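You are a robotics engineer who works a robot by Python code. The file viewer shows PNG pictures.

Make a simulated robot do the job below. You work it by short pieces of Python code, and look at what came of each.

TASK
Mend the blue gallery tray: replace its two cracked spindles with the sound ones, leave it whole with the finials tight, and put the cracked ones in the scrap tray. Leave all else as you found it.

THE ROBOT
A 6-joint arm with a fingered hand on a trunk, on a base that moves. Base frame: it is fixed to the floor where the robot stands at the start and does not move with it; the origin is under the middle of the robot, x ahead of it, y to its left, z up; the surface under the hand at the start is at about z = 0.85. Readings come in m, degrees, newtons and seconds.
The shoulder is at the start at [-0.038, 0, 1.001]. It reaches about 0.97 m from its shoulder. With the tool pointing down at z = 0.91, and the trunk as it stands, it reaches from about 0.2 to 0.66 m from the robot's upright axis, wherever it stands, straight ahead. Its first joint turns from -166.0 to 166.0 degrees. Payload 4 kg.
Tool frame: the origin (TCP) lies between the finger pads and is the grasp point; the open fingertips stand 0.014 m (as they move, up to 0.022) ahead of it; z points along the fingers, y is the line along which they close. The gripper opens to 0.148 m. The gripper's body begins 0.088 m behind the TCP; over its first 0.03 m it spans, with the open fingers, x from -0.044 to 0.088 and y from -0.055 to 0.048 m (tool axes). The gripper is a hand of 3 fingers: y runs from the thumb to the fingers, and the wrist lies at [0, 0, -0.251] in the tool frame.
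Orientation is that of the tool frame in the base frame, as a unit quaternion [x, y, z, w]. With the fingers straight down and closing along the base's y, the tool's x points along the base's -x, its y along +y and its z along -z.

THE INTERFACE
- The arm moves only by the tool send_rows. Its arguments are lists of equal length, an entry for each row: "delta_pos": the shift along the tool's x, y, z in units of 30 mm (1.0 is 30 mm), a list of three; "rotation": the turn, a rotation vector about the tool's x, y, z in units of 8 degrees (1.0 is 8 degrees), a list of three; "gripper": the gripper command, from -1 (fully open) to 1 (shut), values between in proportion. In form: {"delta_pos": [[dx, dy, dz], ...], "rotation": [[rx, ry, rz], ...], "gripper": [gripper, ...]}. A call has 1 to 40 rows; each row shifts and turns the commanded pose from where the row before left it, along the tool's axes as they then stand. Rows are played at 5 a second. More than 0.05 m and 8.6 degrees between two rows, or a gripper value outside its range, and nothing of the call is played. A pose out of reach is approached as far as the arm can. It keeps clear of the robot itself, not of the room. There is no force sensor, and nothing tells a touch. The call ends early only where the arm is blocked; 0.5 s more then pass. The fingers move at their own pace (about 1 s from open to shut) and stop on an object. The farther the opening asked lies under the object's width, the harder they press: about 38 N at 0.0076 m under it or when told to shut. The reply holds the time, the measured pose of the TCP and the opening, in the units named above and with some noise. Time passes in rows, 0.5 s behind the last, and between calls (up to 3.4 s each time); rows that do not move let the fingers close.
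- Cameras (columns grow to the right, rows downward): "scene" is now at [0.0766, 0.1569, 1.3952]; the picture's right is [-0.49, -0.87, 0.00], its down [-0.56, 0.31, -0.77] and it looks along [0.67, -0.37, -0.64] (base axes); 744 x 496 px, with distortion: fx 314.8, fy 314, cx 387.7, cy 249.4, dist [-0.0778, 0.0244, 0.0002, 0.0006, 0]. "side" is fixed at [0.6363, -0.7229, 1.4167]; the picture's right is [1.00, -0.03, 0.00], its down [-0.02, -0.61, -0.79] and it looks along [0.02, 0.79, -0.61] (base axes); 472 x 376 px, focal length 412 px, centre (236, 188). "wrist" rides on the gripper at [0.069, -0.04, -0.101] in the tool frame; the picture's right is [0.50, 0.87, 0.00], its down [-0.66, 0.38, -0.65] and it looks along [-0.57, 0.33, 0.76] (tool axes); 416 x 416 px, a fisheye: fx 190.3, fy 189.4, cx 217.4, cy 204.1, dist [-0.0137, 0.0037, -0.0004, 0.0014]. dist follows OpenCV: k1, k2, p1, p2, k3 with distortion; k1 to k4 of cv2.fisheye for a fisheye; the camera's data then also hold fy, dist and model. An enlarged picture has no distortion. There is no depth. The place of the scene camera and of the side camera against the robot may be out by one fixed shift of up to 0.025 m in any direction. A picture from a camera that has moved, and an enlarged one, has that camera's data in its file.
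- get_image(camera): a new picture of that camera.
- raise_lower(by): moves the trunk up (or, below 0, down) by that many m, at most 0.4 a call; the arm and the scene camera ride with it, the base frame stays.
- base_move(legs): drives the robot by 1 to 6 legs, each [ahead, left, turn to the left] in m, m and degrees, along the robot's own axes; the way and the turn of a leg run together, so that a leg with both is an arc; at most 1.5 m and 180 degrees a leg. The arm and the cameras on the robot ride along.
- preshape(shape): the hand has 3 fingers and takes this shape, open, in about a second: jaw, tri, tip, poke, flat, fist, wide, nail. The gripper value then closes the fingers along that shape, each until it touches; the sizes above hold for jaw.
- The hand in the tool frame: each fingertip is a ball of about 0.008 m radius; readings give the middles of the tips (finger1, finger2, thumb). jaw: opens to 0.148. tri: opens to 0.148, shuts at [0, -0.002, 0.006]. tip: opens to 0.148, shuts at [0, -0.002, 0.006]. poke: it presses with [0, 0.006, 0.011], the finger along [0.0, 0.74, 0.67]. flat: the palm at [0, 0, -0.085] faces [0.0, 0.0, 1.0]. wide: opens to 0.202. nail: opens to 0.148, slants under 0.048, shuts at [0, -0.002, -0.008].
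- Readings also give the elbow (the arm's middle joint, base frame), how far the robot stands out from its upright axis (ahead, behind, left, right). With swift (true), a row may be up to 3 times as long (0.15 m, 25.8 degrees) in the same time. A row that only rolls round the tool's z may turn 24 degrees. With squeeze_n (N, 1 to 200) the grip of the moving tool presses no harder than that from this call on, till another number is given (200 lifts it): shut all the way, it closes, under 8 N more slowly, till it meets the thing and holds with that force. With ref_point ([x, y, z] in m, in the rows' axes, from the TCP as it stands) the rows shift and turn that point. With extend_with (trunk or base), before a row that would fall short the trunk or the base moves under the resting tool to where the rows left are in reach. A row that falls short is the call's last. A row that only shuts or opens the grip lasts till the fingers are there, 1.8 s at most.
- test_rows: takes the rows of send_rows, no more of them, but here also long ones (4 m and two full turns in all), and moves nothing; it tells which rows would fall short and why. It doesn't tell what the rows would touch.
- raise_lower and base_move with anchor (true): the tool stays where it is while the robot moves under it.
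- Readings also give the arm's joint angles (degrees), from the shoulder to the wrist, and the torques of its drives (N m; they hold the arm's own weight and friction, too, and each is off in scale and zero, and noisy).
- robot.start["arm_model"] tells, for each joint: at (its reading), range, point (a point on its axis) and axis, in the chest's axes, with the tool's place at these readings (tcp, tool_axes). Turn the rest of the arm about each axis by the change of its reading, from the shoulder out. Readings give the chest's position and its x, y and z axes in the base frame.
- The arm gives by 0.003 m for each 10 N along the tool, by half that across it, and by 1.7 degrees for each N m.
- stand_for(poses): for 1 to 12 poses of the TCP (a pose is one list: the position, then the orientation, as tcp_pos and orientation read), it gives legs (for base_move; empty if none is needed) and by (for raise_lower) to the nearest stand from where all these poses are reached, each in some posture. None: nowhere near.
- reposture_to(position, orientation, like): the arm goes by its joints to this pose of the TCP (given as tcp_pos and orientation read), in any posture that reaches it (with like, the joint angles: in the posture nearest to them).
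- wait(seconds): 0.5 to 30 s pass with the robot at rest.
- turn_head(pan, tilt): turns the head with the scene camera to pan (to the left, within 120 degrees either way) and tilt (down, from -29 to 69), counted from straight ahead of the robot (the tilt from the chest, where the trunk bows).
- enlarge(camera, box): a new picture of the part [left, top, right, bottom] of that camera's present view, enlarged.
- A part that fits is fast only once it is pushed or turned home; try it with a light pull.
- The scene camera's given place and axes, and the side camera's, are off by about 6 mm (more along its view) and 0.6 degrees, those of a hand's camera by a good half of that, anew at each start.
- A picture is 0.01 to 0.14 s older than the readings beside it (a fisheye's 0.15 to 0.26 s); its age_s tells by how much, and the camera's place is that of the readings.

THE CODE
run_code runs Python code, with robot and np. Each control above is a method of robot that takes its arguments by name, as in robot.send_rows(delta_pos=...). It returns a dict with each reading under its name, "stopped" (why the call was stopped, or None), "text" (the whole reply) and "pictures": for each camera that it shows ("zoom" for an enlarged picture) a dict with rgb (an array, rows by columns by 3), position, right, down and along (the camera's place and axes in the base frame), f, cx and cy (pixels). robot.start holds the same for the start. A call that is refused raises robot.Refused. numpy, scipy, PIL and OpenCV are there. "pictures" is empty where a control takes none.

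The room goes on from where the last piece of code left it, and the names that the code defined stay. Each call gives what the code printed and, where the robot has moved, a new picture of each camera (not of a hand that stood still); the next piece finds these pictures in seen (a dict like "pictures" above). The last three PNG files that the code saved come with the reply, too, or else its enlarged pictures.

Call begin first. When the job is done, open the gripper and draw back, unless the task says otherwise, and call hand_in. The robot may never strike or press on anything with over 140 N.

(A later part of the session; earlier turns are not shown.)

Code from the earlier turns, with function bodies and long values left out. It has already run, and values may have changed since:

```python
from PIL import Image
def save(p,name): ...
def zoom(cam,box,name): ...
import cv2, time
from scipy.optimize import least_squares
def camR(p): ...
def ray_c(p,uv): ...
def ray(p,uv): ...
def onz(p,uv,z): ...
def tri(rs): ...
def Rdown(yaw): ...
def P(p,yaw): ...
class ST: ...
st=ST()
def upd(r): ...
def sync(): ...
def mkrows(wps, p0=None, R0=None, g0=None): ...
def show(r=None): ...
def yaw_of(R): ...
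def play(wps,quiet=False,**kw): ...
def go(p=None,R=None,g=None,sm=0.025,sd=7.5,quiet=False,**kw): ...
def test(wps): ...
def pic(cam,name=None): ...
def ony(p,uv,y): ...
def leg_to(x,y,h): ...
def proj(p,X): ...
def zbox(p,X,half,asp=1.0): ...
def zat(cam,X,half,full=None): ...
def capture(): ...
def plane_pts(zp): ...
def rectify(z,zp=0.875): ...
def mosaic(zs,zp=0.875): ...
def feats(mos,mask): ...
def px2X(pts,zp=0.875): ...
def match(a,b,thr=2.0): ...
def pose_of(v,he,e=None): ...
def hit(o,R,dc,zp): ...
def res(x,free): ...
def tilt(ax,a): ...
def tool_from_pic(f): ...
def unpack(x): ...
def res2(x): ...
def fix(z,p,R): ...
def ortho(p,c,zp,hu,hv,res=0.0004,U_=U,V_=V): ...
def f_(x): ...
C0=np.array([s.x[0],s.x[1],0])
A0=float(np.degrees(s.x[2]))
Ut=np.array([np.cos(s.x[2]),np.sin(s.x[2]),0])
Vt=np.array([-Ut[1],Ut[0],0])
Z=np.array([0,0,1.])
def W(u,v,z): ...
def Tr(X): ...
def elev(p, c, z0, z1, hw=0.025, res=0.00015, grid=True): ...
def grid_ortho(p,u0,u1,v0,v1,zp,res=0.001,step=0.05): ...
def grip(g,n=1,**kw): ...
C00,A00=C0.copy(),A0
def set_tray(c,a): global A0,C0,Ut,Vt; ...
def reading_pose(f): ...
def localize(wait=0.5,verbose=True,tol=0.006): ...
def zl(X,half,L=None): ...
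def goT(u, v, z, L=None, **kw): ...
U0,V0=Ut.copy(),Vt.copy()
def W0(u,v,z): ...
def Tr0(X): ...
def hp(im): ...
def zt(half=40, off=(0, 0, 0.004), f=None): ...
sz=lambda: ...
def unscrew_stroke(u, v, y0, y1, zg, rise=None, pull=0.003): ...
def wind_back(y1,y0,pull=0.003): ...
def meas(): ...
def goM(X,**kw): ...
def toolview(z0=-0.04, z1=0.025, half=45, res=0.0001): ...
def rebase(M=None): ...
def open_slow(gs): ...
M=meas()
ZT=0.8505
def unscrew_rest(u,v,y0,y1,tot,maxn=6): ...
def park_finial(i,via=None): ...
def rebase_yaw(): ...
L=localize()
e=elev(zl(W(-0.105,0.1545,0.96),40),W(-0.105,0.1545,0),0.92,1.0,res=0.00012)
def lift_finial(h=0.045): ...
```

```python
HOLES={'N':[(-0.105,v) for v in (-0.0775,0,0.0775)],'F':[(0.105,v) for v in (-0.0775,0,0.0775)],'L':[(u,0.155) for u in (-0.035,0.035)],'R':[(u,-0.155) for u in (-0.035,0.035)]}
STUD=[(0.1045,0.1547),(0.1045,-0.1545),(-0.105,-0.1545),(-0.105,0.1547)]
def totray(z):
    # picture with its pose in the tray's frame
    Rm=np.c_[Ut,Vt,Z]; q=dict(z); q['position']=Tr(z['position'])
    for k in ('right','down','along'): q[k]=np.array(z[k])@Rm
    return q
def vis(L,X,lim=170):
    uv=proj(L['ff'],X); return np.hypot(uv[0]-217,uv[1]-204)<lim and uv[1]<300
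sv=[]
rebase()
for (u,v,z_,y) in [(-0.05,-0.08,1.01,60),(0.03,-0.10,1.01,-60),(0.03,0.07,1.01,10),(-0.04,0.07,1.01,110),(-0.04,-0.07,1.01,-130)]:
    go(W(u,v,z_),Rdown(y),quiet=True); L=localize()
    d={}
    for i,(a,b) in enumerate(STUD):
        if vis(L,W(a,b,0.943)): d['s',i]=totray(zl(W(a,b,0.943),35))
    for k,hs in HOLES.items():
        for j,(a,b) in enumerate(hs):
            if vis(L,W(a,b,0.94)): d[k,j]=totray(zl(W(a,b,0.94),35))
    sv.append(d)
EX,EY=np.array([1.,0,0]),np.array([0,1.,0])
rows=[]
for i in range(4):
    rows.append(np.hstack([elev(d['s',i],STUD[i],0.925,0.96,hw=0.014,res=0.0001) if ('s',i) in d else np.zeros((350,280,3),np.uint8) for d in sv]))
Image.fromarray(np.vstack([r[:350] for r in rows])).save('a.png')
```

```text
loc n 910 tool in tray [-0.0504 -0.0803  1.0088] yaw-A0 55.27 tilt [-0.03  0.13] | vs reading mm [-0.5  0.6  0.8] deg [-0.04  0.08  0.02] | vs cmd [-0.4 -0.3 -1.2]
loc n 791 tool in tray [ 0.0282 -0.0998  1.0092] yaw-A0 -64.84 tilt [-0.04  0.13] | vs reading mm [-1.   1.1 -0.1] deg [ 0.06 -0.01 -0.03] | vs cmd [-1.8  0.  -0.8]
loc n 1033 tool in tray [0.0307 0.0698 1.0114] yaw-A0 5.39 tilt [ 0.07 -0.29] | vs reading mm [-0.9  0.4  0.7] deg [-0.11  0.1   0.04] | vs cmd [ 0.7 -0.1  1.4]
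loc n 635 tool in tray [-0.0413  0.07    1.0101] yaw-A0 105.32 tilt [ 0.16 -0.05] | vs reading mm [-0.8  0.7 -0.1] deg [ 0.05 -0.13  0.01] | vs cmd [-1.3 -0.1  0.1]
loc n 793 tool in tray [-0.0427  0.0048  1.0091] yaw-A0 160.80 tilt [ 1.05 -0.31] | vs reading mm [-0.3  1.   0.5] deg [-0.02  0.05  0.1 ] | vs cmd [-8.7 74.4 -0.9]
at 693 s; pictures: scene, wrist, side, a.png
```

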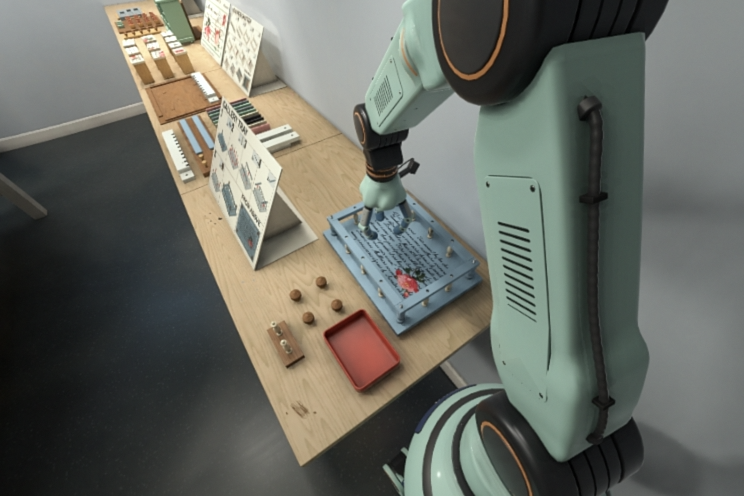

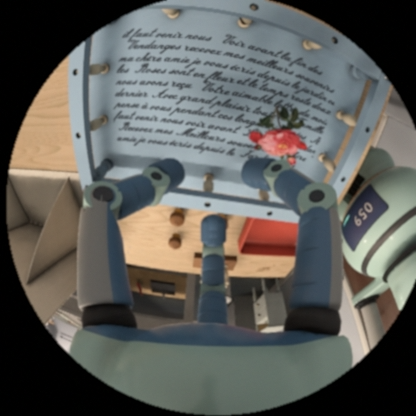

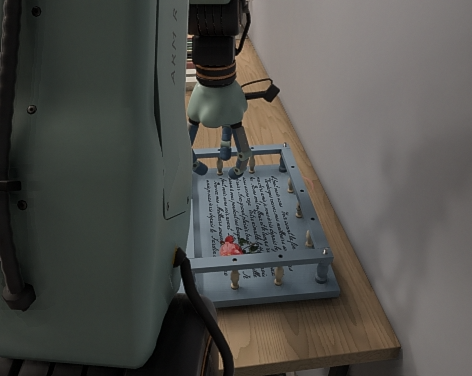

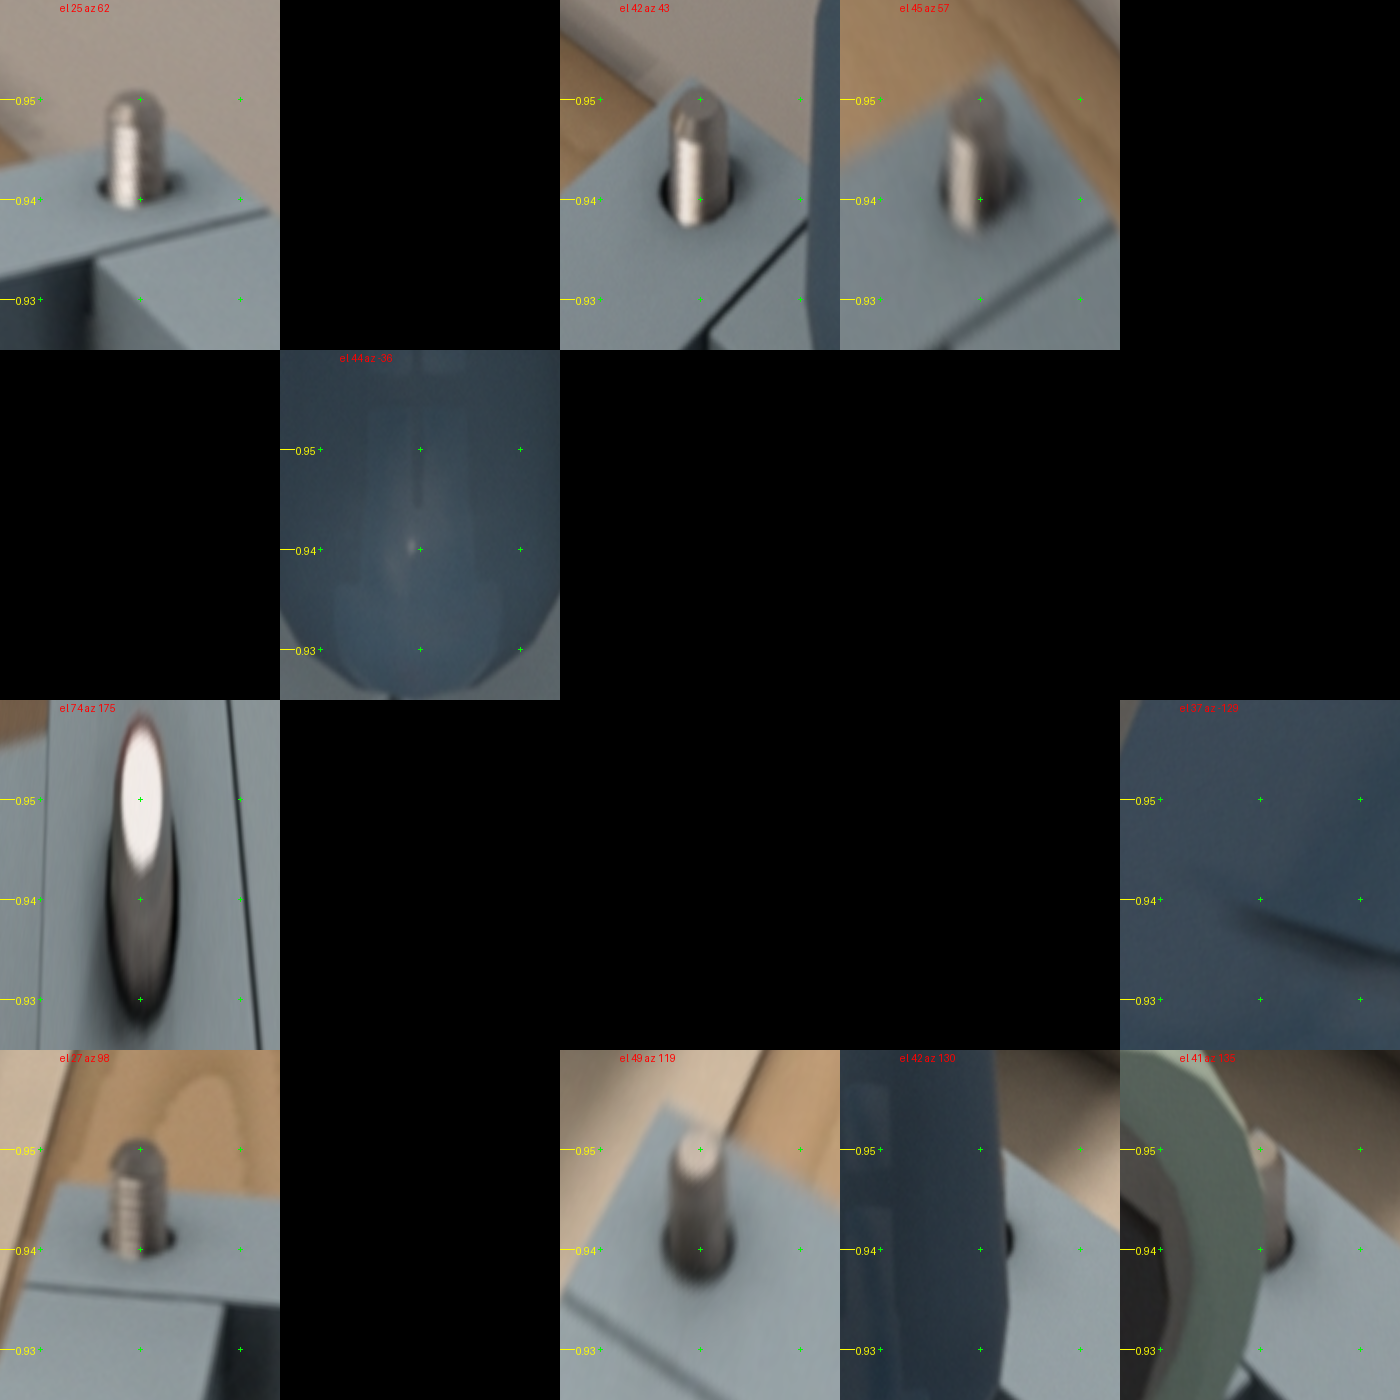

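```python
print(robot.send_rows(delta_pos=[[0,0,0]],rotation=[[0,0,0]],gripper=[st.g])['text'])
def play(wps,quiet=False,**kw):
    D,W_,G,p,R,g=mkrows(wps)
    for i in range(0,len(D),40):
        r=upd(robot.send_rows(delta_pos=D[i:i+40],rotation=W_[i:i+40],gripper=G[i:i+40],**kw))
        if r['stopped'] or 'short' in r['text']:
            st.g=G[min(i+39,len(G)-1)]; print('STOPPED',r['text']); sync(); raise RuntimeError('stopped: '+str(r['stopped']))
    st.cp,st.cR,st.g=p,R,g
    if np.linalg.norm(st.p-p)>0.015 or (st.R*R.inv()).magnitude()>np.radians(4):
        print('FAR OFF',r['text']); sync(); raise RuntimeError('far from the aim')
    if not quiet: show(r)
    return r
def go(p=None,R=None,g=None,sm=0.025,sd=7.5,quiet=False,**kw):
    if isinstance(R,(int,float)): R=Rdown(R)
    if R is not None and (st.cR.inv()*R).magnitude()>np.radians(20) and R.apply(Z)[2]<-0.99 and st.cR.apply(Z)[2]<-0.99:
        q=st.r['joint angles']; y0=yaw_of(st.cR); y0+=360*round((5.8-q[0]-q[6]-y0)/360)
        p1=st.cp if p is None else np.array(p,float)
        q1=95.8-np.degrees(np.arctan2(p1[1]+0.595,p1[0]-0.564))
        y1=yaw_of(R); y1+=360*round((5.8-q1-y1)/360)
        if abs(5.8-q1-y1)>170: raise RuntimeError('wrist limit')
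        n=int(np.ceil(abs(y1-y0)/90))
        wps=[(st.cp+(p1-st.cp)*(i+1)/n,Rdown(y0+(y1-y0)*(i+1)/n) if i<n-1 else R,g,sm,sd) for i in range(n)]
        return play(wps,quiet=quiet,**kw)
    return play([(p,R,g,sm,sd)],quiet=quiet,**kw)
upd(robot.wait(seconds=0.5)); sync()
go(W(-0.04,-0.04,1.01),Rdown(60)); rebase_yaw(); rebase()
def circ(z,c,zp,rad=0.0037,search=0.003,res=0.00005,Ux=EX,Vx=EY,sign=1):
    h=rad+search+0.001
    im=ortho(z,c,zp,h,h,res,Ux,Vx); g=cv2.GaussianBlur(im.astype(np.float32),(0,0),2)[...,2]
    gx=cv2.Sobel(g,cv2.CV_32F,1,0); gy=cv2.Sobel(g,cv2.CV_32F,0,1)
    n=int(round(rad/res))+2; kx=np.zeros((2*n+1,2*n+1),np.float32); ky=kx.copy()
    yy,xx=np.mgrid[-n:n+1,-n:n+1]; rr=np.hypot(xx,yy); w=np.clip(1.5-abs(rr-rad/res),0,1); rr[n,n]=1
    mag=np.hypot(gx,gy); s_=1/np.maximum(mag,np.percentile(mag,90)+1e-6)
    sc=sign*(cv2.filter2D(gx*s_,-1,(w*xx/rr).astype(np.float32))+cv2.filter2D(gy*s_,-1,(w*yy/rr).astype(np.float32)))/w.sum()
    m=int(search/res); cc=im.shape[0]//2; sub=sc[cc-m:cc+m+1,cc-m:cc+m+1]
    iy,ix=np.unravel_index(np.argmax(sub),sub.shape); ix+=cc-m; iy+=cc-m
    return np.array([c[0],c[1],zp])+(-h+ix*res)*Ux+(h-iy*res)*Vx,float(sub.max()),im
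HFIT={}
for k,hs in HOLES.items():
    for j,c in enumerate(hs):
        rs=[]
        for d in sv:
            if (k,j) in d:
                X,s_,im=circ(d[k,j],c,0.941)
                if s_>0.55: o=d[k,j]['position']; rs.append((o,(X-o)/np.linalg.norm(X-o),X))
        if len(rs)>=2: print(k,j,tri([r[:2] for r in rs]),'at .941',np.mean([r[2] for r in rs],0))
        elif rs: print(k,j,rs[0][2])
```

```text
clock: 693.5
tcp_pos: [0.6251, -0.1322, 1.0087]
orientation: [0.992, -0.128, 0.01, 0.001]
opening: 0.0436
shape: jaw
fingertips: [[0.0263, 0.0146, 0.0062], [-0.026, 0.0159, 0.0056], [-0.0002, -0.0305, 0.006]]
joint angles: [12.9, 22.9, 0.0, 108.9, -0.2, 44.1, -172.2]
joint torques: [2.53, -17.12, -1.04, -5.34, -0.06, -0.01, 0.01]
elbow: [0.5832, -0.3971, 1.4818]
joints allow a turn about the tool's z of: [340.0, 0.0]
trunk travel left (down, up): [-0.313, 0.004]
robot x, y, heading: [0.5632, -0.5855, 95.8]
stands out: [0.52, 0.26, 0.356, 0.26]
chest position: [0.5664, -0.6291, 1.1674]
chest axes: [[-0.1012, 0.992, -0.0756], [-0.9948, -0.1015, 0.0], [-0.0077, 0.0752, 0.9971]]
head pan, tilt: [-35.0, 52.1]
t 697.7 p [ 0.6309 -0.1755  1.0131] err mm [ 0.3 -0.   3.1] rot err [0.36 0.07 0.  ] yaw 60.0 op 0.0436 q [15.1, 17.4, 0.0, 117.6, 1.9, 40.4, -70.6] tau [2.17, -14.94, -0.65, -5.03, 0.02, 0.14, 0.01]  
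yaw rebased 0.00
N 0 (array([-0.1052, -0.0771,  0.9411]), [0.0, 0.0001, 0.0001]) at .941 [-0.1052 -0.0771  0.941 ]
N 1 (array([-0.1051,  0.    ,  0.9411]), [0.0, 0.0001, 0.0001]) at .941 [-0.1051  0.0001  0.941 ]
N 2 (array([-0.1052,  0.0772,  0.9412]), [0.0, 0.0]) at .941 [-0.1053  0.0774  0.941 ]
F 0 (array([ 0.1041, -0.077 ,  0.941 ]), [0.0001, 0.0001, 0.0001]) at .941 [ 0.1041 -0.077   0.941 ]
F 1 (array([0.1046, 0.0002, 0.9406]), [0.0, 0.0]) at .941 [0.1042 0.0002 0.941 ]
F 2 (array([0.104 , 0.0774, 0.9411]), [0.0001, 0.0001]) at .941 [0.1041 0.0775 0.941 ]
L 0 (array([-0.0354,  0.1544,  0.9411]), [0.0, 0.0]) at .941 [-0.0354  0.1545  0.941 ]
L 1 (array([0.034 , 0.1546, 0.9414]), [0.0001, 0.0002, 0.0001]) at .941 [0.0341 0.155  0.941 ]
R 0 (array([-0.0353, -0.1542,  0.9411]), [0.0, 0.0001, 0.0001]) at .941 [-0.0353 -0.1542  0.941 ]
R 1 (array([ 0.0343, -0.1541,  0.9411]), [0.0001, 0.0001]) at .941 [ 0.0343 -0.1542  0.941 ]
at 698 s; pictures: scene, wrist, side
```

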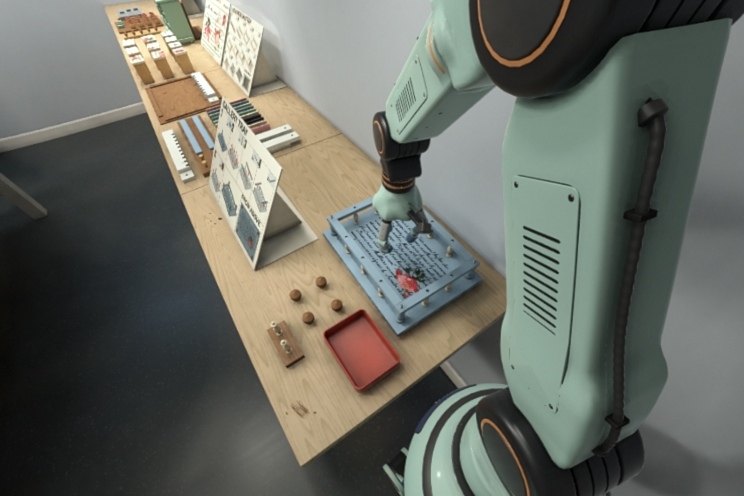

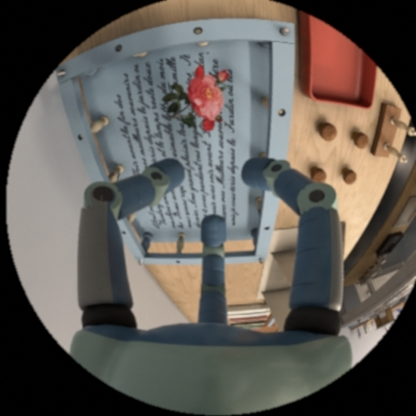

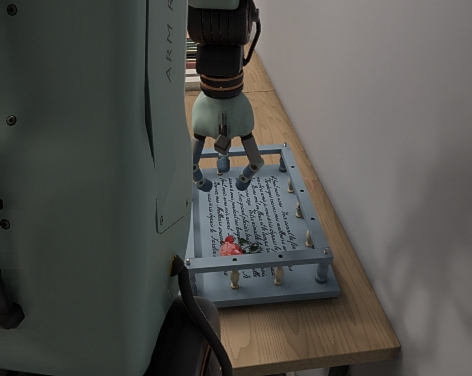

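```python
CU,CV,AU,AV=-0.00055,0.00015,0.10465,0.15435
ZR=0.9411
STUD=[(CU+AU,CV+AV),(CU+AU,CV-AV),(CU-AU,CV-AV),(CU-AU,CV+AV)]
# rail: centre, direction of its length in the tray frame, yaw of the hand against the tray, hole stations
RAIL={'R':dict(c=np.array([CU,CV-AV]),e=np.array([1.,0]),yaw=0,s=np.array([-1,-1/3,1/3,1])*AU),
      'L':dict(c=np.array([CU,CV+AV]),e=np.array([1.,0]),yaw=0,s=np.array([-1,-1/3,1/3,1])*AU),
      'N':dict(c=np.array([CU-AU,CV]),e=np.array([0,1.]),yaw=-90,s=np.array([-1,-.5,0,.5,1])*AV),
      'F':dict(c=np.array([CU+AU,CV]),e=np.array([0,1.]),yaw=-90,s=np.array([-1,-.5,0,.5,1])*AV)}
def loc(**kw):
    L=localize(**kw)
    if L is None: raise RuntimeError('not located')
    return L
def aim(X,R,L=None,**kw):
    # move so that the true pose becomes X,R, given the last look
    L=L or st.L
    dR=R*L['R'].inv()
    return go(st.cp+(np.array(X)-L['p'])-(st.cp-L['cp']),dR*L['cR'],**kw)
def servo(X,R,tol=0.0005,rtol=0.25,n=4,look=None,sm=0.004):
    look=look or (lambda: loc(verbose=False))
    for k in range(n+1):
        L=look(); e=np.array(X)-L['p']; er=(R*L['R'].inv()).as_rotvec(degrees=True)
        if (np.abs(e).max()<tol and np.abs(er).max()<rtol) or k==n: break
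        aim(X,R if np.abs(er).max()>rtol*0.7 else L['R'],L,sm=sm,quiet=True)
    print('servo',k,'left mm',np.round(e*1000,2),'deg',np.round(er,2)); return L
def rail_grasp_pose(k,z=0.9395):
    r=RAIL[k]; R=Rdown(A0+r['yaw']); return W(*r['c'],z)+R.apply([0,0.006,0]),R
L=loc(); set_tray(*L['tray'])
X,R=rail_grasp_pose('R')
go(X+Z*0.06,R,g=0.25,quiet=True); go(X+Z*0.025,sm=0.012,quiet=True)
L=loc(); aim(X,R,sm=0.006,quiet=True)
L=servo(X,R)
save(zl(W(*RAIL['R']['c'],0.94),70),'a.png')
```

```text
loc n 1079 tool in tray [-0.0409 -0.0378  1.0122] yaw-A0 55.50 tilt [0.09 0.39] | vs reading mm [-1.2  1.4  0.2] deg [-0.02 -0.1   0.05] | vs cmd [-1.3  1.9 -0.1]
loc n 405 tool in tray [ 0.001  -0.1479  0.9639] yaw-A0 0.40 tilt [-0.07  0.46] | vs reading mm [ 1.5 -0.1  0.8] deg [ 0.04  0.1  -0.01] | vs cmd [ 1.5  0.4 -0.6]
servo 2 left mm [ 0.1  -0.02 -0.  ] deg [0.21 0.12 0.1 ]
at 705 s; pictures: scene, wrist, side, a.png
```

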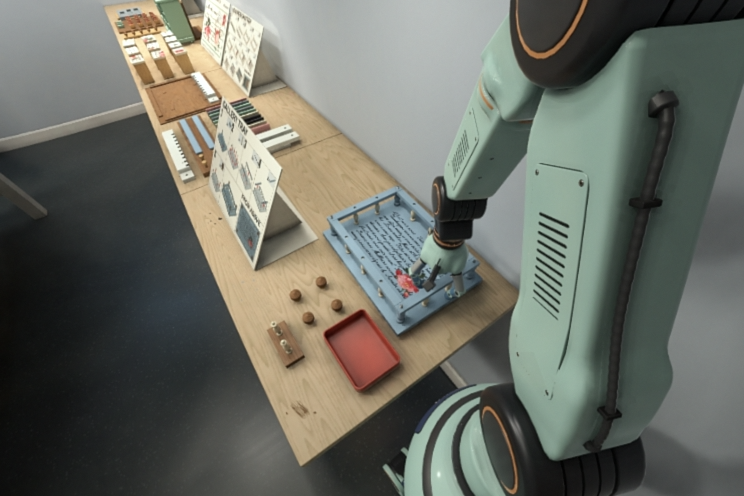

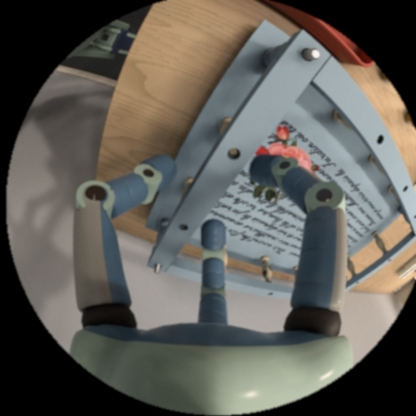

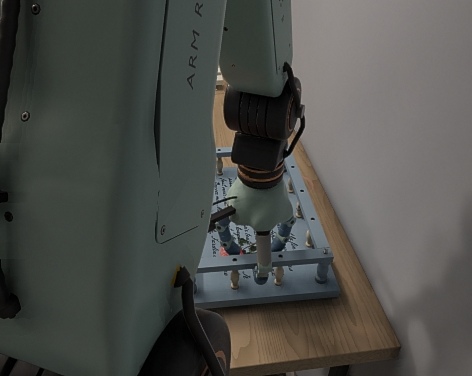

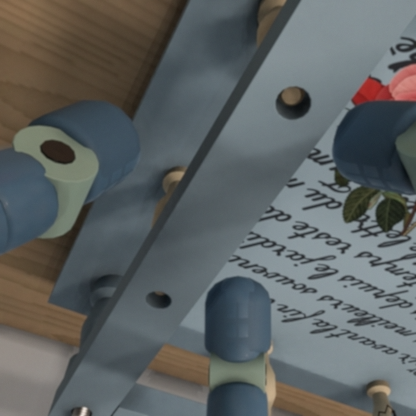

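```python
def rail_pose(k,L,guess=None,show_=None,search=0.003,minsc=0.45):
    # returns centre of the top face and the direction, in the base frame of the look L
    r=RAIL[k]; R=L['R']
    if guess is None: guess=r.get('hand',(np.array([0,-0.006,-0.0016]),np.array([-1.,0,0]) if r['yaw']==0 else np.array([1.,0,0])))
    c0=L['p']+R.apply(guess[0]); e0=R.apply(guess[1]); n0=np.cross(Z,e0); n0/=np.linalg.norm(n0)
    obs=[]; ims=[]
    for j,s in enumerate(r['s']):
        dz=-0.006 if (len(r['s'])==5 and j in (0,4)) else 0.0
        X=c0+s*e0+dz*Z
        if not vis(L,X,195): continue
        z=zl(X,35,L); Y,sc_,im=circ(z,X,X[2],search=search)
        im=im.copy(); h=im.shape[0]/2; cv2.circle(im,(int(h+(Y-X)[0]/0.00005),int(h-(Y-X)[1]/0.00005)),74,(0,255,0) if sc_>minsc else (255,0,0),1); cv2.putText(im,'%d %.2f'%(j,sc_),(4,16),0,0.6,(255,255,0),1); ims.append(im)
        if sc_>minsc: o=z['position']; obs.append((s,dz,o,(Y-o)/np.linalg.norm(Y-o)))
    if show_: Image.fromarray(np.hstack(ims)).save(show_)
    if len(obs)<2: print('rail: too few holes'); return None
    def un(x):
        e=e0+x[3]*n0+x[4]*Z; return c0+x[:3],e/np.linalg.norm(e)
    def rs(x):
        c,e=un(x); out=[]
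        for s,dz,o,d in obs:
            w=c+s*e+dz*Z-o; out.append(np.cross(w/np.linalg.norm(w),d)/0.001)
        return np.r_[np.concatenate(out),x[:3]/0.003,x[3:]/0.03]
    s_=least_squares(rs,np.zeros(5),x_scale=0.001); c,e=un(s_.x)
    hand=(R.inv().apply(c-L['p']),R.inv().apply(e))
    print('rail',k,len(obs),'holes, rms %.2f'%np.sqrt(np.mean(s_.fun[:-5]**2)),'in hand c mm',np.round(hand[0]*1000,2),'yaw %.2f pitch %.2f'%(np.degrees(hand[1][1]/hand[1][0]),np.degrees(hand[1][2]/hand[1][0])),'| ends in tray',np.round(Tr(c+r['s'][0]*e),4),np.round(Tr(c+r['s'][-1]*e),4))
    return dict(c=c,e=e,hand=hand,n=len(obs))
print(Rdown(A0).inv().apply(Ut),Rdown(A0-90).inv().apply(Vt))
rp=rail_pose('R',L)
open_slow([0.35,0.45,0.5,0.56,0.56]); r=upd(robot.send_rows(delta_pos=[[0,0,0]]*4,rotation=[[0,0,0]]*4,gripper=[0.62]*4,squeeze_n=200)); st.g=0.62; print(r['opening'],r['fingertips'])
L=loc(); rp=rail_pose('R',L)
go(st.cp+Z*0.004,sm=0.001); print(st.r['fingertips'])
L=loc(); rp=rail_pose('R',L,show_='a.png'); save(zat('side',W(0,-0.155,0.93),50),'b.png')
```

```text
[-1. -0.  0.] [1. 0. 0.]
rail R 3 holes, rms 0.11 in hand c mm [-0.26 -5.94 -1.38] yaw -0.15 pitch -0.02 | ends in tray [-0.105  -0.1542  0.9408] [ 0.1043 -0.154   0.9411]
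0.029 [[0.0132, 0.0096, 0.0039], [-0.0157, 0.0113, 0.0033], [-0.0002, -0.0224, 0.0064]]
loc n 298 tool in tray [-0.0006 -0.1478  0.9395] yaw-A0 -0.08 tilt [ 0.12 -0.22] | vs reading mm [-0.2  0.4  1. ] deg [ 0.01  0.03 -0.07] | vs cmd [-0.3  0.8 -1.6]
rail R 3 holes, rms 0.22 in hand c mm [-0.62 -6.55 -1.38] yaw -0.15 pitch -0.02 | ends in tray [-0.1046 -0.1545  0.9407] [ 0.1047 -0.1542  0.9411]
t 710.3 p [ 0.6789 -0.2802  0.9418] err mm [-1.   1.9 -3.3] rot err [0.09 0.04 0.25] yaw 4.6 op 0.0277 q [25.8, 17.8, 0.0, 136.2, 4.4, 22.4, -28.5] tau [2.59, -13.19, -0.94, -3.23, 0.02, 0.0, 0.08]  
[[0.0156, 0.0104, 0.0053], [-0.0163, 0.0107, 0.0052], [-0.0002, -0.0224, 0.0064]]
loc n 357 tool in tray [-0.0003 -0.1473  0.9435] yaw-A0 -0.07 tilt [ 0.17 -0.2 ] | vs reading mm [ 0.7 -0.4  1.1] deg [-0.    0.02 -0.1 ] | vs cmd [-0.1  1.4 -1.6]
rail R 3 holes, rms 0.17 in hand c mm [-0.5  -6.3  -0.76] yaw -0.22 pitch 0.04 | ends in tray [-0.1045 -0.1539  0.9439] [ 0.1048 -0.1533  0.9446]
at 711 s; pictures: scene, wrist, side, a.png, b.png
```

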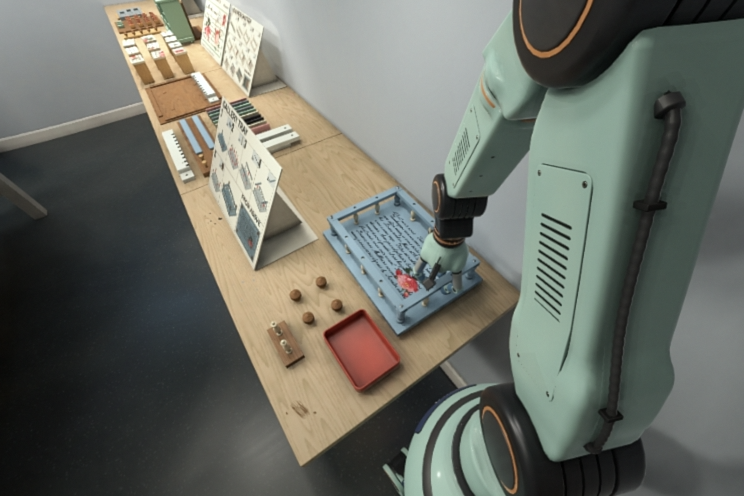

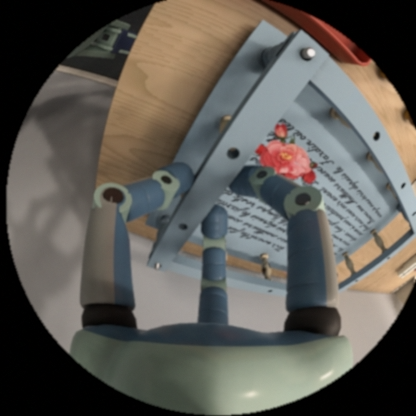

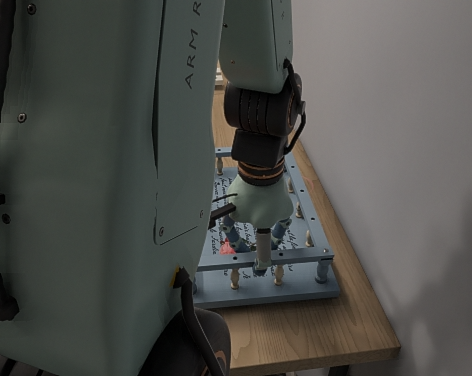

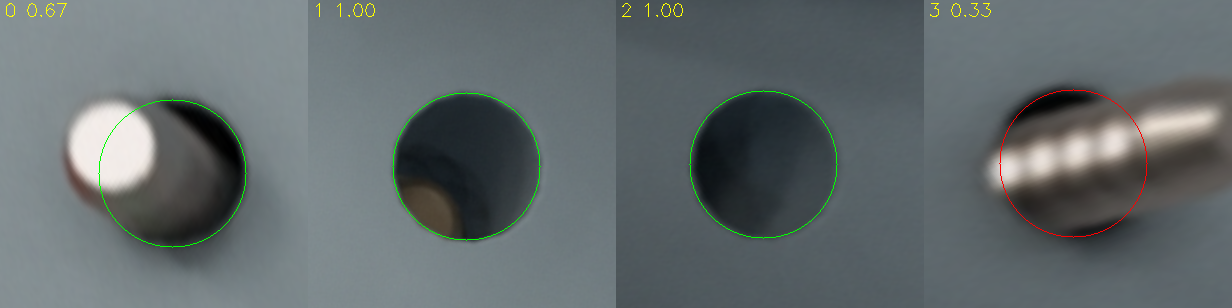

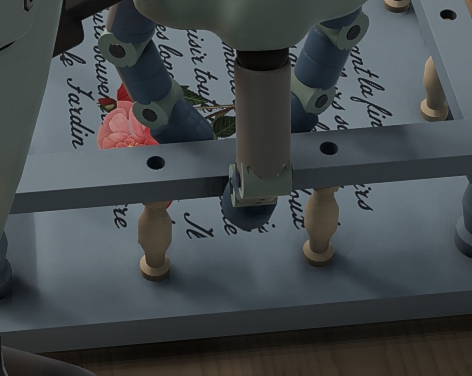

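```python
def lift_rail(k,upto,step=0.004):
    r=RAIL[k]
    while True:
        L=st.L; rp=rail_pose(k,L)
        if rp is not None and rp['n']>=3: r['hand']=rp['hand']
        c=L['p']+L['R'].apply(r['hand'][0])
        if c[2]>ZR+upto: break
        e=(W(*r['c'],0)-c)*[1,1,0]; e=np.where(np.abs(e)>0.0003,e*0.7,0)
        go(st.cp+e+Z*step,sm=0.001,quiet=True); loc(verbose=False)
RAIL['R']['hand']=rp['hand']
lift_rail('R',0.018)
go(st.cp+Z*0.015,sm=0.003); L=loc(); rp=rail_pose('R',L,show_='a.png'); RAIL['R']['hand']=rp['hand']; print(st.r['fingertips'])
save(zat('side',W(0,-0.155,0.93),60),'b.png')
```

```text
rail R 3 holes, rms 0.28 in hand c mm [-0.53 -6.3  -0.67] yaw -0.21 pitch 0.07 | ends in tray [-0.1044 -0.1539  0.9437] [ 0.1049 -0.1534  0.9446]
rail R 4 holes, rms 0.54 in hand c mm [-0.5  -6.37 -0.76] yaw 0.02 pitch 0.11 | ends in tray [-0.1047 -0.1547  0.9488] [ 0.1046 -0.1551  0.9496]
rail R 4 holes, rms 0.50 in hand c mm [-0.54 -6.35 -0.5 ] yaw -0.04 pitch 0.29 | ends in tray [-0.105  -0.1534  0.952 ] [ 0.1043 -0.1535  0.9536]
rail R 4 holes, rms 0.26 in hand c mm [-0.4  -6.35 -0.72] yaw 0.05 pitch 0.13 | ends in tray [-0.1054 -0.1539  0.9565] [ 0.1039 -0.1543  0.9575]
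rail R 4 holes, rms 0.32 in hand c mm [-0.41 -6.42 -0.78] yaw 0.03 pitch 0.08 | ends in tray [-0.1053 -0.1539  0.9596] [ 0.104  -0.1543  0.9602]
t 719.0 p [ 0.6789 -0.2809  0.9746] err mm [-0.1  1.7 -1.5] rot err [0.09 0.04 0.25] yaw 4.6 op 0.028 q [25.9, 12.9, 0.0, 135.4, 3.6, 27.9, -27.7] tau [2.57, -12.07, -1.53, -4.05, 0.05, 0.06, -0.01]  
loc n 303 tool in tray [-0.0006 -0.1469  0.9741] yaw-A0 -0.09 tilt [ 0.11 -0.17] | vs reading mm [-0.4  0.2  0.4] deg [-0.03  0.07 -0.07] | vs cmd [ 0.5  2.3 -1.9]
rail R 4 holes, rms 0.26 in hand c mm [-0.54 -6.39 -0.54] yaw 0.03 pitch 0.21 | ends in tray [-0.1047 -0.1531  0.9741] [ 0.1046 -0.1535  0.9753]
[[0.0173, 0.0102, 0.0056], [-0.0163, 0.0107, 0.0052], [-0.0002, -0.0224, 0.0064]]
at 720 s; pictures: scene, wrist, side, a.png, b.png
```

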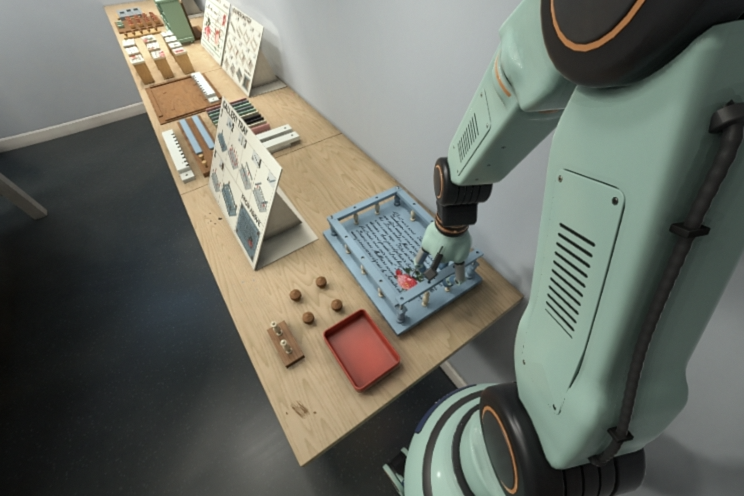

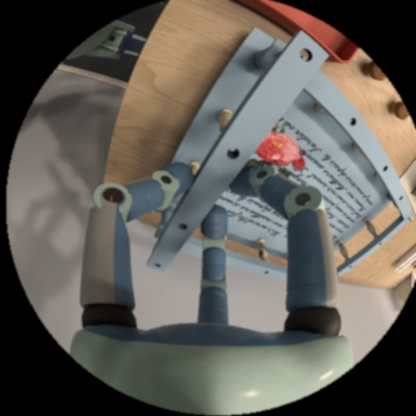

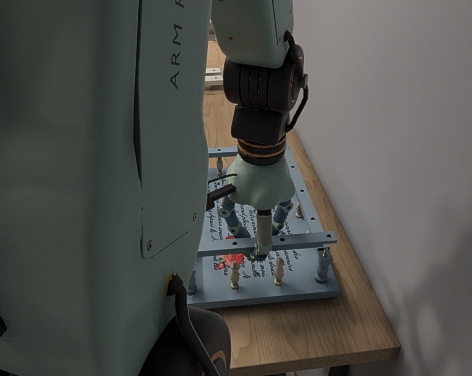

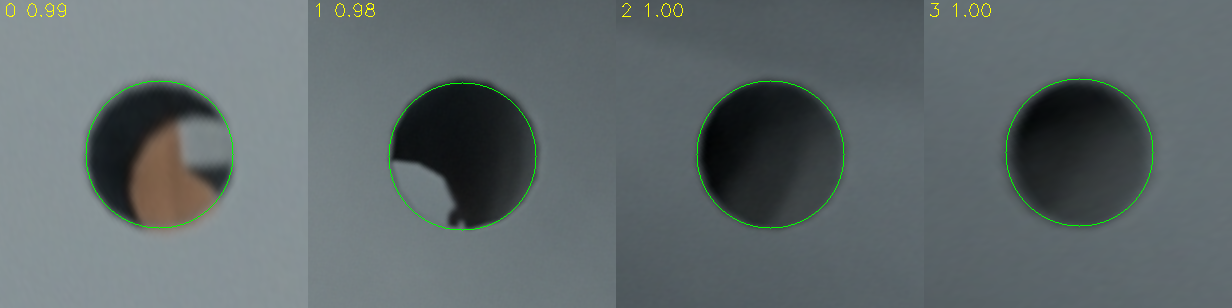

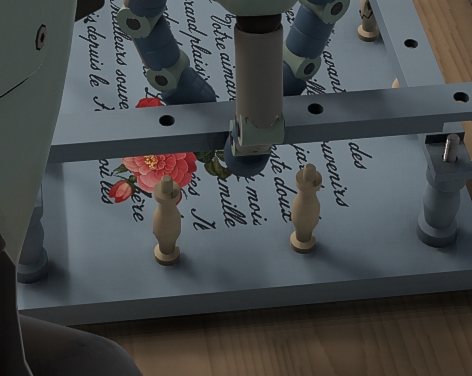

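```python
rebase()
RP={'R':W(0.01,-0.232,0)}
Xp=RP['R']+Rdown(A0).apply([0,0.006,0])
print(test([(Xp+Z*0.975,None,None,0.02,7),(Xp+Z*0.862,None,None,0.02,7)]))
go(Xp+Z*0.975,sm=0.01); go(Xp+Z*0.90,sm=0.01); rebase()
M=meas(); rp=rail_pose('R',M)
Image.fromarray(grid_ortho(M['ff'],-0.2,0.2,-0.32,-0.12,ZT,res=0.0004,step=0.02)).save('a.png')
```

```text
would fall short: row 6, 8 (row 6: joint 3 at its end (1 is at the shoulder); short by 0.019 m and 0.0 degrees; another posture of the arm reaches the last pose; with extend_with the robot looks for a place from which the rows are in reach)
fingertips at the last pose, as now bent (base frame): [[0.677, -0.349, 0.856], [0.711, -0.346, 0.857], [0.696, -0.381, 0.856]]
t 721.6 p [ 0.6946 -0.3583  0.9748] err mm [-1.8  0.1 -0.2] rot err [0.09 0.04 0.25] yaw 4.6 op 0.028 q [35.0, 6.5, 0.0, 146.7, 5.8, 23.5, -38.9] tau [2.04, -9.11, -0.91, -3.48, 0.02, 0.09, 0.1]  
STOPPED clock: 722.2
tcp_pos: [0.6959, -0.3574, 0.9647]
orientation: [-0.04, 0.999, -0.002, 0.002]
opening: 0.028
shape: jaw
fingertips: [[0.0173, 0.0102, 0.0056], [-0.0163, 0.0107, 0.0052], [-0.0002, -0.0224, 0.0064]]
joint angles: [34.9, 8.3, 0.0, 146.7, 6.1, 21.7, -39.1]
joint torques: [2.36, -10.29, -0.81, -2.42, 0.0, 0.01, 0.03]
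elbow: [0.6047, -0.4924, 1.5242]
out of reach, approached as far as the arm can: row 2 (row 2: joint 3 at its end (1 is at the shoulder); short by 0.01 m and 0.0 degrees)
joints allow a turn about the tool's z of: [210.0, -130.0]
trunk travel left (down, up): [-0.313, 0.004]
robot x, y, heading: [0.5632, -0.5855, 95.8]
stands out: [0.279, 0.26, 0.356, 0.26]
chest position: [0.5667, -0.6286, 1.1675]
chest axes: [[-0.1012, 0.992, -0.0759], [-0.9948, -0.1015, 0.0003], [-0.0074, 0.0756, 0.9971]]
head pan, tilt: [-35.0, 52.1]
Traceback (most recent call last):
  File "code61", line 5, in <module>
    go(Xp+Z*0.975,sm=0.01); go(Xp+Z*0.90,sm=0.01); rebase()
                            ~~^^^^^^^^^^^^^^^^^^^
  File "code57", line 24, in go
    return play([(p,R,g,sm,sd)],quiet=quiet,**kw)
  File "code57", line 7, in play
    st.g=G[min(i+39,len(G)-1)]; print('STOPPED',r['text']); sync(); raise RuntimeError('stopped: '+str(r['stopped']))
                                                                    ^^^^^^^^^^^^^^^^^^^^^^^^^^^^^^^^^^^^^^^^^^^^^^^^^
RuntimeError: stopped: None
at 722 s; pictures: scene, wrist, side
```

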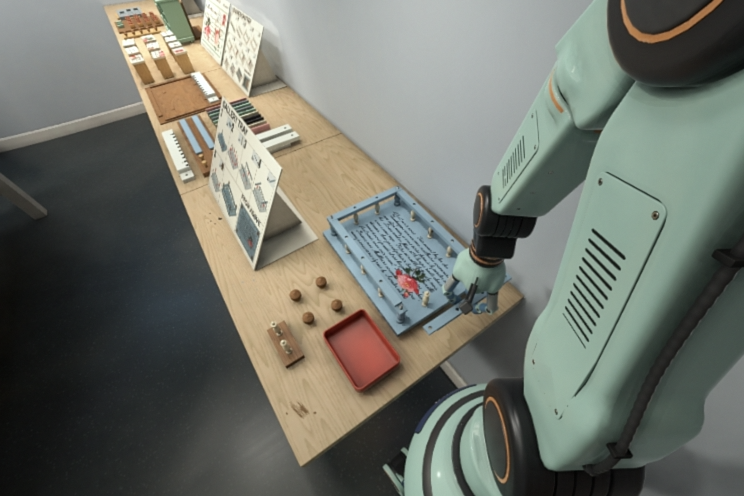

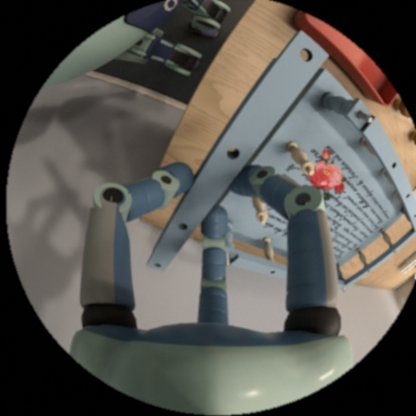

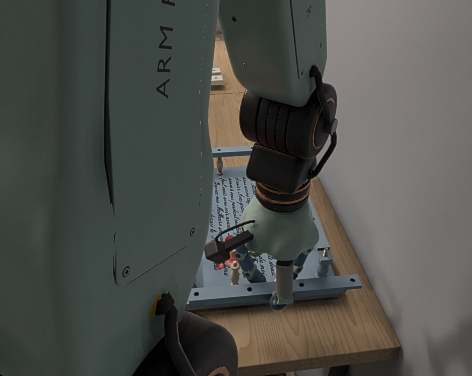

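```python
RP={'R':W(0.055,-0.232,0)}
Xp=RP['R']+Rdown(A0).apply([0,0.006,0])
t=test([(Xp+Z*0.97,Rdown(A0),None,0.02,7),(Xp+Z*0.862,None,None,0.02,7)]); print(t)
if t.startswith('every'):
    go(Xp+Z*0.97,Rdown(A0),sm=0.01); rebase(); go(Xp+Z*0.90,sm=0.01); rebase()
    M=meas(); rp=rail_pose('R',M)
    Image.fromarray(grid_ortho(M['ff'],-0.15,0.25,-0.32,-0.12,ZT,res=0.0004,step=0.02)).save('a.png')
```

```text
every row is in reach
fingertips at the last pose, as now bent (base frame): [[0.723, -0.344, 0.857], [0.757, -0.342, 0.858], [0.743, -0.377, 0.857]]
t 723.5 p [ 0.7425 -0.3534  0.9689] err mm [ 1.2  1.4 -1.1] rot err [-0.11 -0.12  0.03] yaw 4.6 op 0.028 q [42.3, 10.5, 0.0, 141.8, 6.8, 24.7, -47.1] tau [2.92, -11.34, -0.82, -2.83, 0.04, 0.06, 0.05]  
t 725.4 p [ 0.7401 -0.3546  0.9026] err mm [-1.2  0.2  2.6] rot err [-0.11 -0.12  0.03] yaw 4.6 op 0.028 q [41.5, 22.9, 0.0, 143.0, 14.0, 11.4, -53.8] tau [2.47, -13.89, -1.17, -1.09, 0.06, -0.03, 0.0]  
rail R 4 holes, rms 0.16 in hand c mm [-0.57 -6.34 -0.46] yaw -0.00 pitch 0.18 | ends in tray [-0.0496 -0.2323  0.903 ] [ 0.1597 -0.2322  0.9039]
at 725 s; pictures: scene, wrist, side, a.png
```

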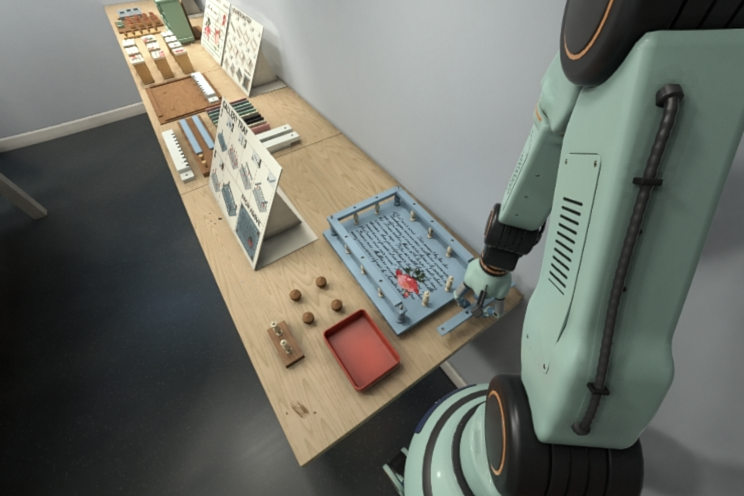

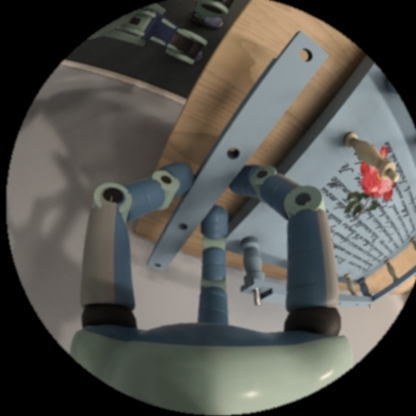

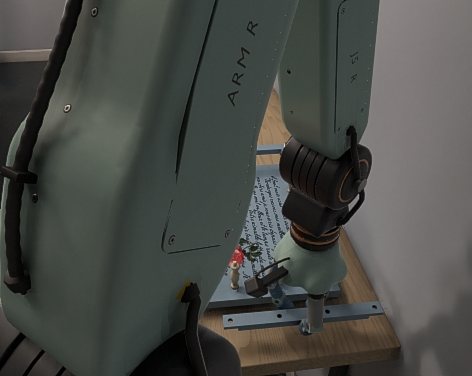

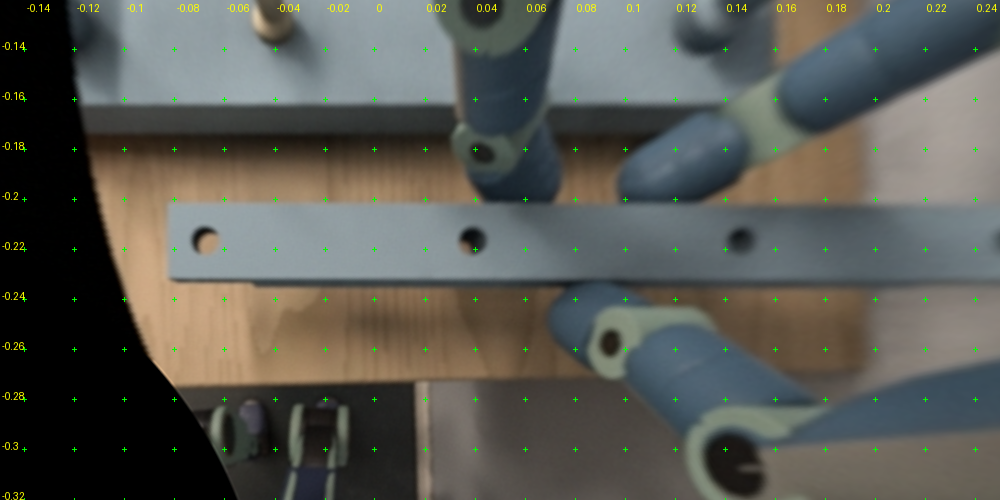

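```python
go(Xp+Z*0.870,sm=0.003); rebase(); M=meas(); print(Tr(M['p']),(M['R']*st.cR.inv()).as_rotvec(degrees=True))
def touch_down(zstart,n=10,thr=0.0012,verbose=True):
    go(st.cp*[1,1,0]+Z*zstart,sm=0.002,quiet=True)
    for k in range(n):
        go(st.cp-Z*0.001,sm=0.001,quiet=True); M=meas()
        if verbose: print(round(st.cp[2],4),round(M['p'][2],4),st.r['joint torques'],st.r['fingertips'])
        if M['p'][2]-st.cp[2]>thr: break
    return M
M=touch_down(0.867,7); rp=rail_pose('R',M)
save(zat('side',M['p'],45),'a.png')
```

```text
t 727.8 p [ 0.7402 -0.3542  0.8678] err mm [-1.1  0.6 -2.2] rot err [-0.11 -0.12  0.03] yaw 4.6 op 0.028 q [41.3, 29.4, 0.0, 142.4, 28.7, 5.7, -68.5] tau [2.19, -14.94, -0.79, -0.95, 0.04, -0.08, 0.03]  
[ 0.0545 -0.2258  0.8678] [-0.1324 -0.0614 -0.0019]
0.866 0.8664 [2.56, -14.7, -0.84, -1.14, 0.09, 0.01, 0.04] [[0.0173, 0.0102, 0.0056], [-0.0163, 0.0107, 0.0052], [-0.0002, -0.0224, 0.0064]]
0.865 0.8653 [2.54, -13.28, -0.87, -1.28, -0.03, -0.12, 0.08] [[0.0173, 0.0102, 0.0056], [-0.0163, 0.0107, 0.0052], [-0.0002, -0.0224, 0.0064]]
0.864 0.8652 [2.91, -14.14, -0.83, -0.56, -0.03, 0.03, 0.07] [[0.0173, 0.0102, 0.0056], [-0.0163, 0.0107, 0.0052], [-0.0002, -0.0224, 0.0064]]
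rail R 4 holes, rms 0.20 in hand c mm [-0.61 -6.23 -0.53] yaw 0.03 pitch 0.05 | ends in tray [-0.05   -0.2336  0.8656] [ 0.1593 -0.2342  0.866 ]
at 730 s; pictures: scene, wrist, side, a.png
```

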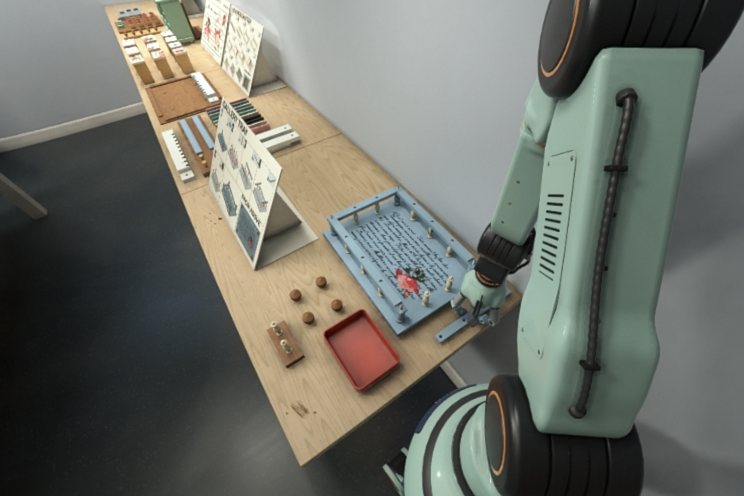

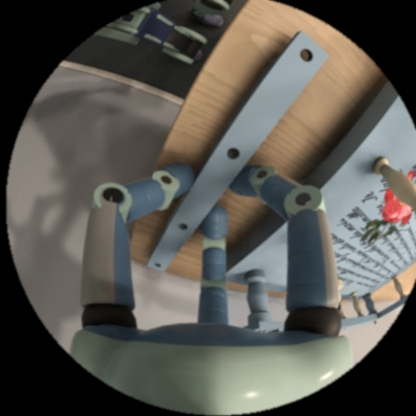

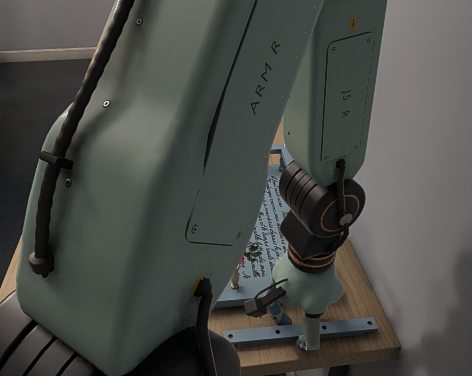

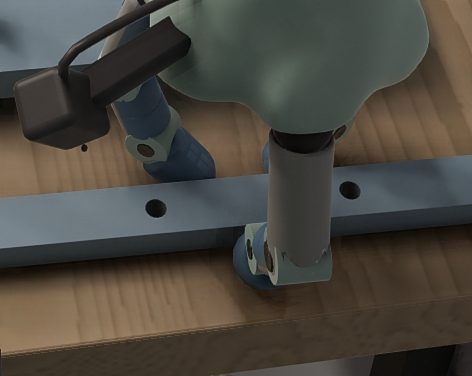

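```python
go(st.cp+Z*0.0015,sm=0.001,quiet=True)
open_slow([0.57,0.57,0.52,0.52,0.46,0.4,0.4])
M=meas(); print(M['p']); rp=rail_pose('R',M,guess=(np.array([-0.0006,-0.0063,0.003]),np.array([-1.,0,0])))
RAIL['R']['park']=(rp['c'].copy(),rp['e'].copy())
def close_rail(g=0.62):
    gs=[x for x in (0.35,0.45,0.5,0.56) if x>st.g]+[0.56]
    r=upd(robot.send_rows(delta_pos=[[0,0,0]]*(len(gs)+4),rotation=[[0,0,0]]*(len(gs)+4),gripper=gs+[g]*4,squeeze_n=200)); st.g=g; print('closed',r['opening'],r['fingertips'])
close_rail()
go(st.cp+Z*0.008,sm=0.002); print(st.r['fingertips']); upd(robot.wait(seconds=2))
M=meas(); rp=rail_pose('R',M,guess=rp['hand'],show_='b.png')
save(zat('side',M['p'],45),'a.png')
```

```text
[ 0.741  -0.355   0.8651]
rail R 4 holes, rms 0.12 in hand c mm [-0.33 -6.46  2.42] yaw -0.50 pitch -0.01 | ends in tray [-0.0495 -0.2335  0.8626] [ 0.1597 -0.2318  0.8627]
closed 0.0282 [[0.0118, 0.0094, 0.0029], [-0.0132, 0.01, 0.0039], [0.0003, -0.0232, 0.0055]]
t 735.7 p [ 0.7397 -0.3562  0.8735] err mm [-1.  -1.6  0. ] rot err [-0.11 -0.12  0.03] yaw 4.6 op 0.0277 q [41.3, 28.5, 0.0, 142.6, 25.4, 6.4, -65.2] tau [2.42, -13.8, -0.8, -0.85, -0.01, 0.03, 0.07]  
[[0.0145, 0.0115, 0.0046], [-0.0154, 0.0104, 0.0054], [0.0003, -0.0231, 0.0062]]
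rail R 4 holes, rms 0.26 in hand c mm [-0.31 -6.14  4.25] yaw 0.44 pitch 0.13 | ends in tray [-0.0504 -0.2325  0.869 ] [ 0.1589 -0.2339  0.8696]
at 738 s; pictures: scene, wrist, side, b.png, a.png
```

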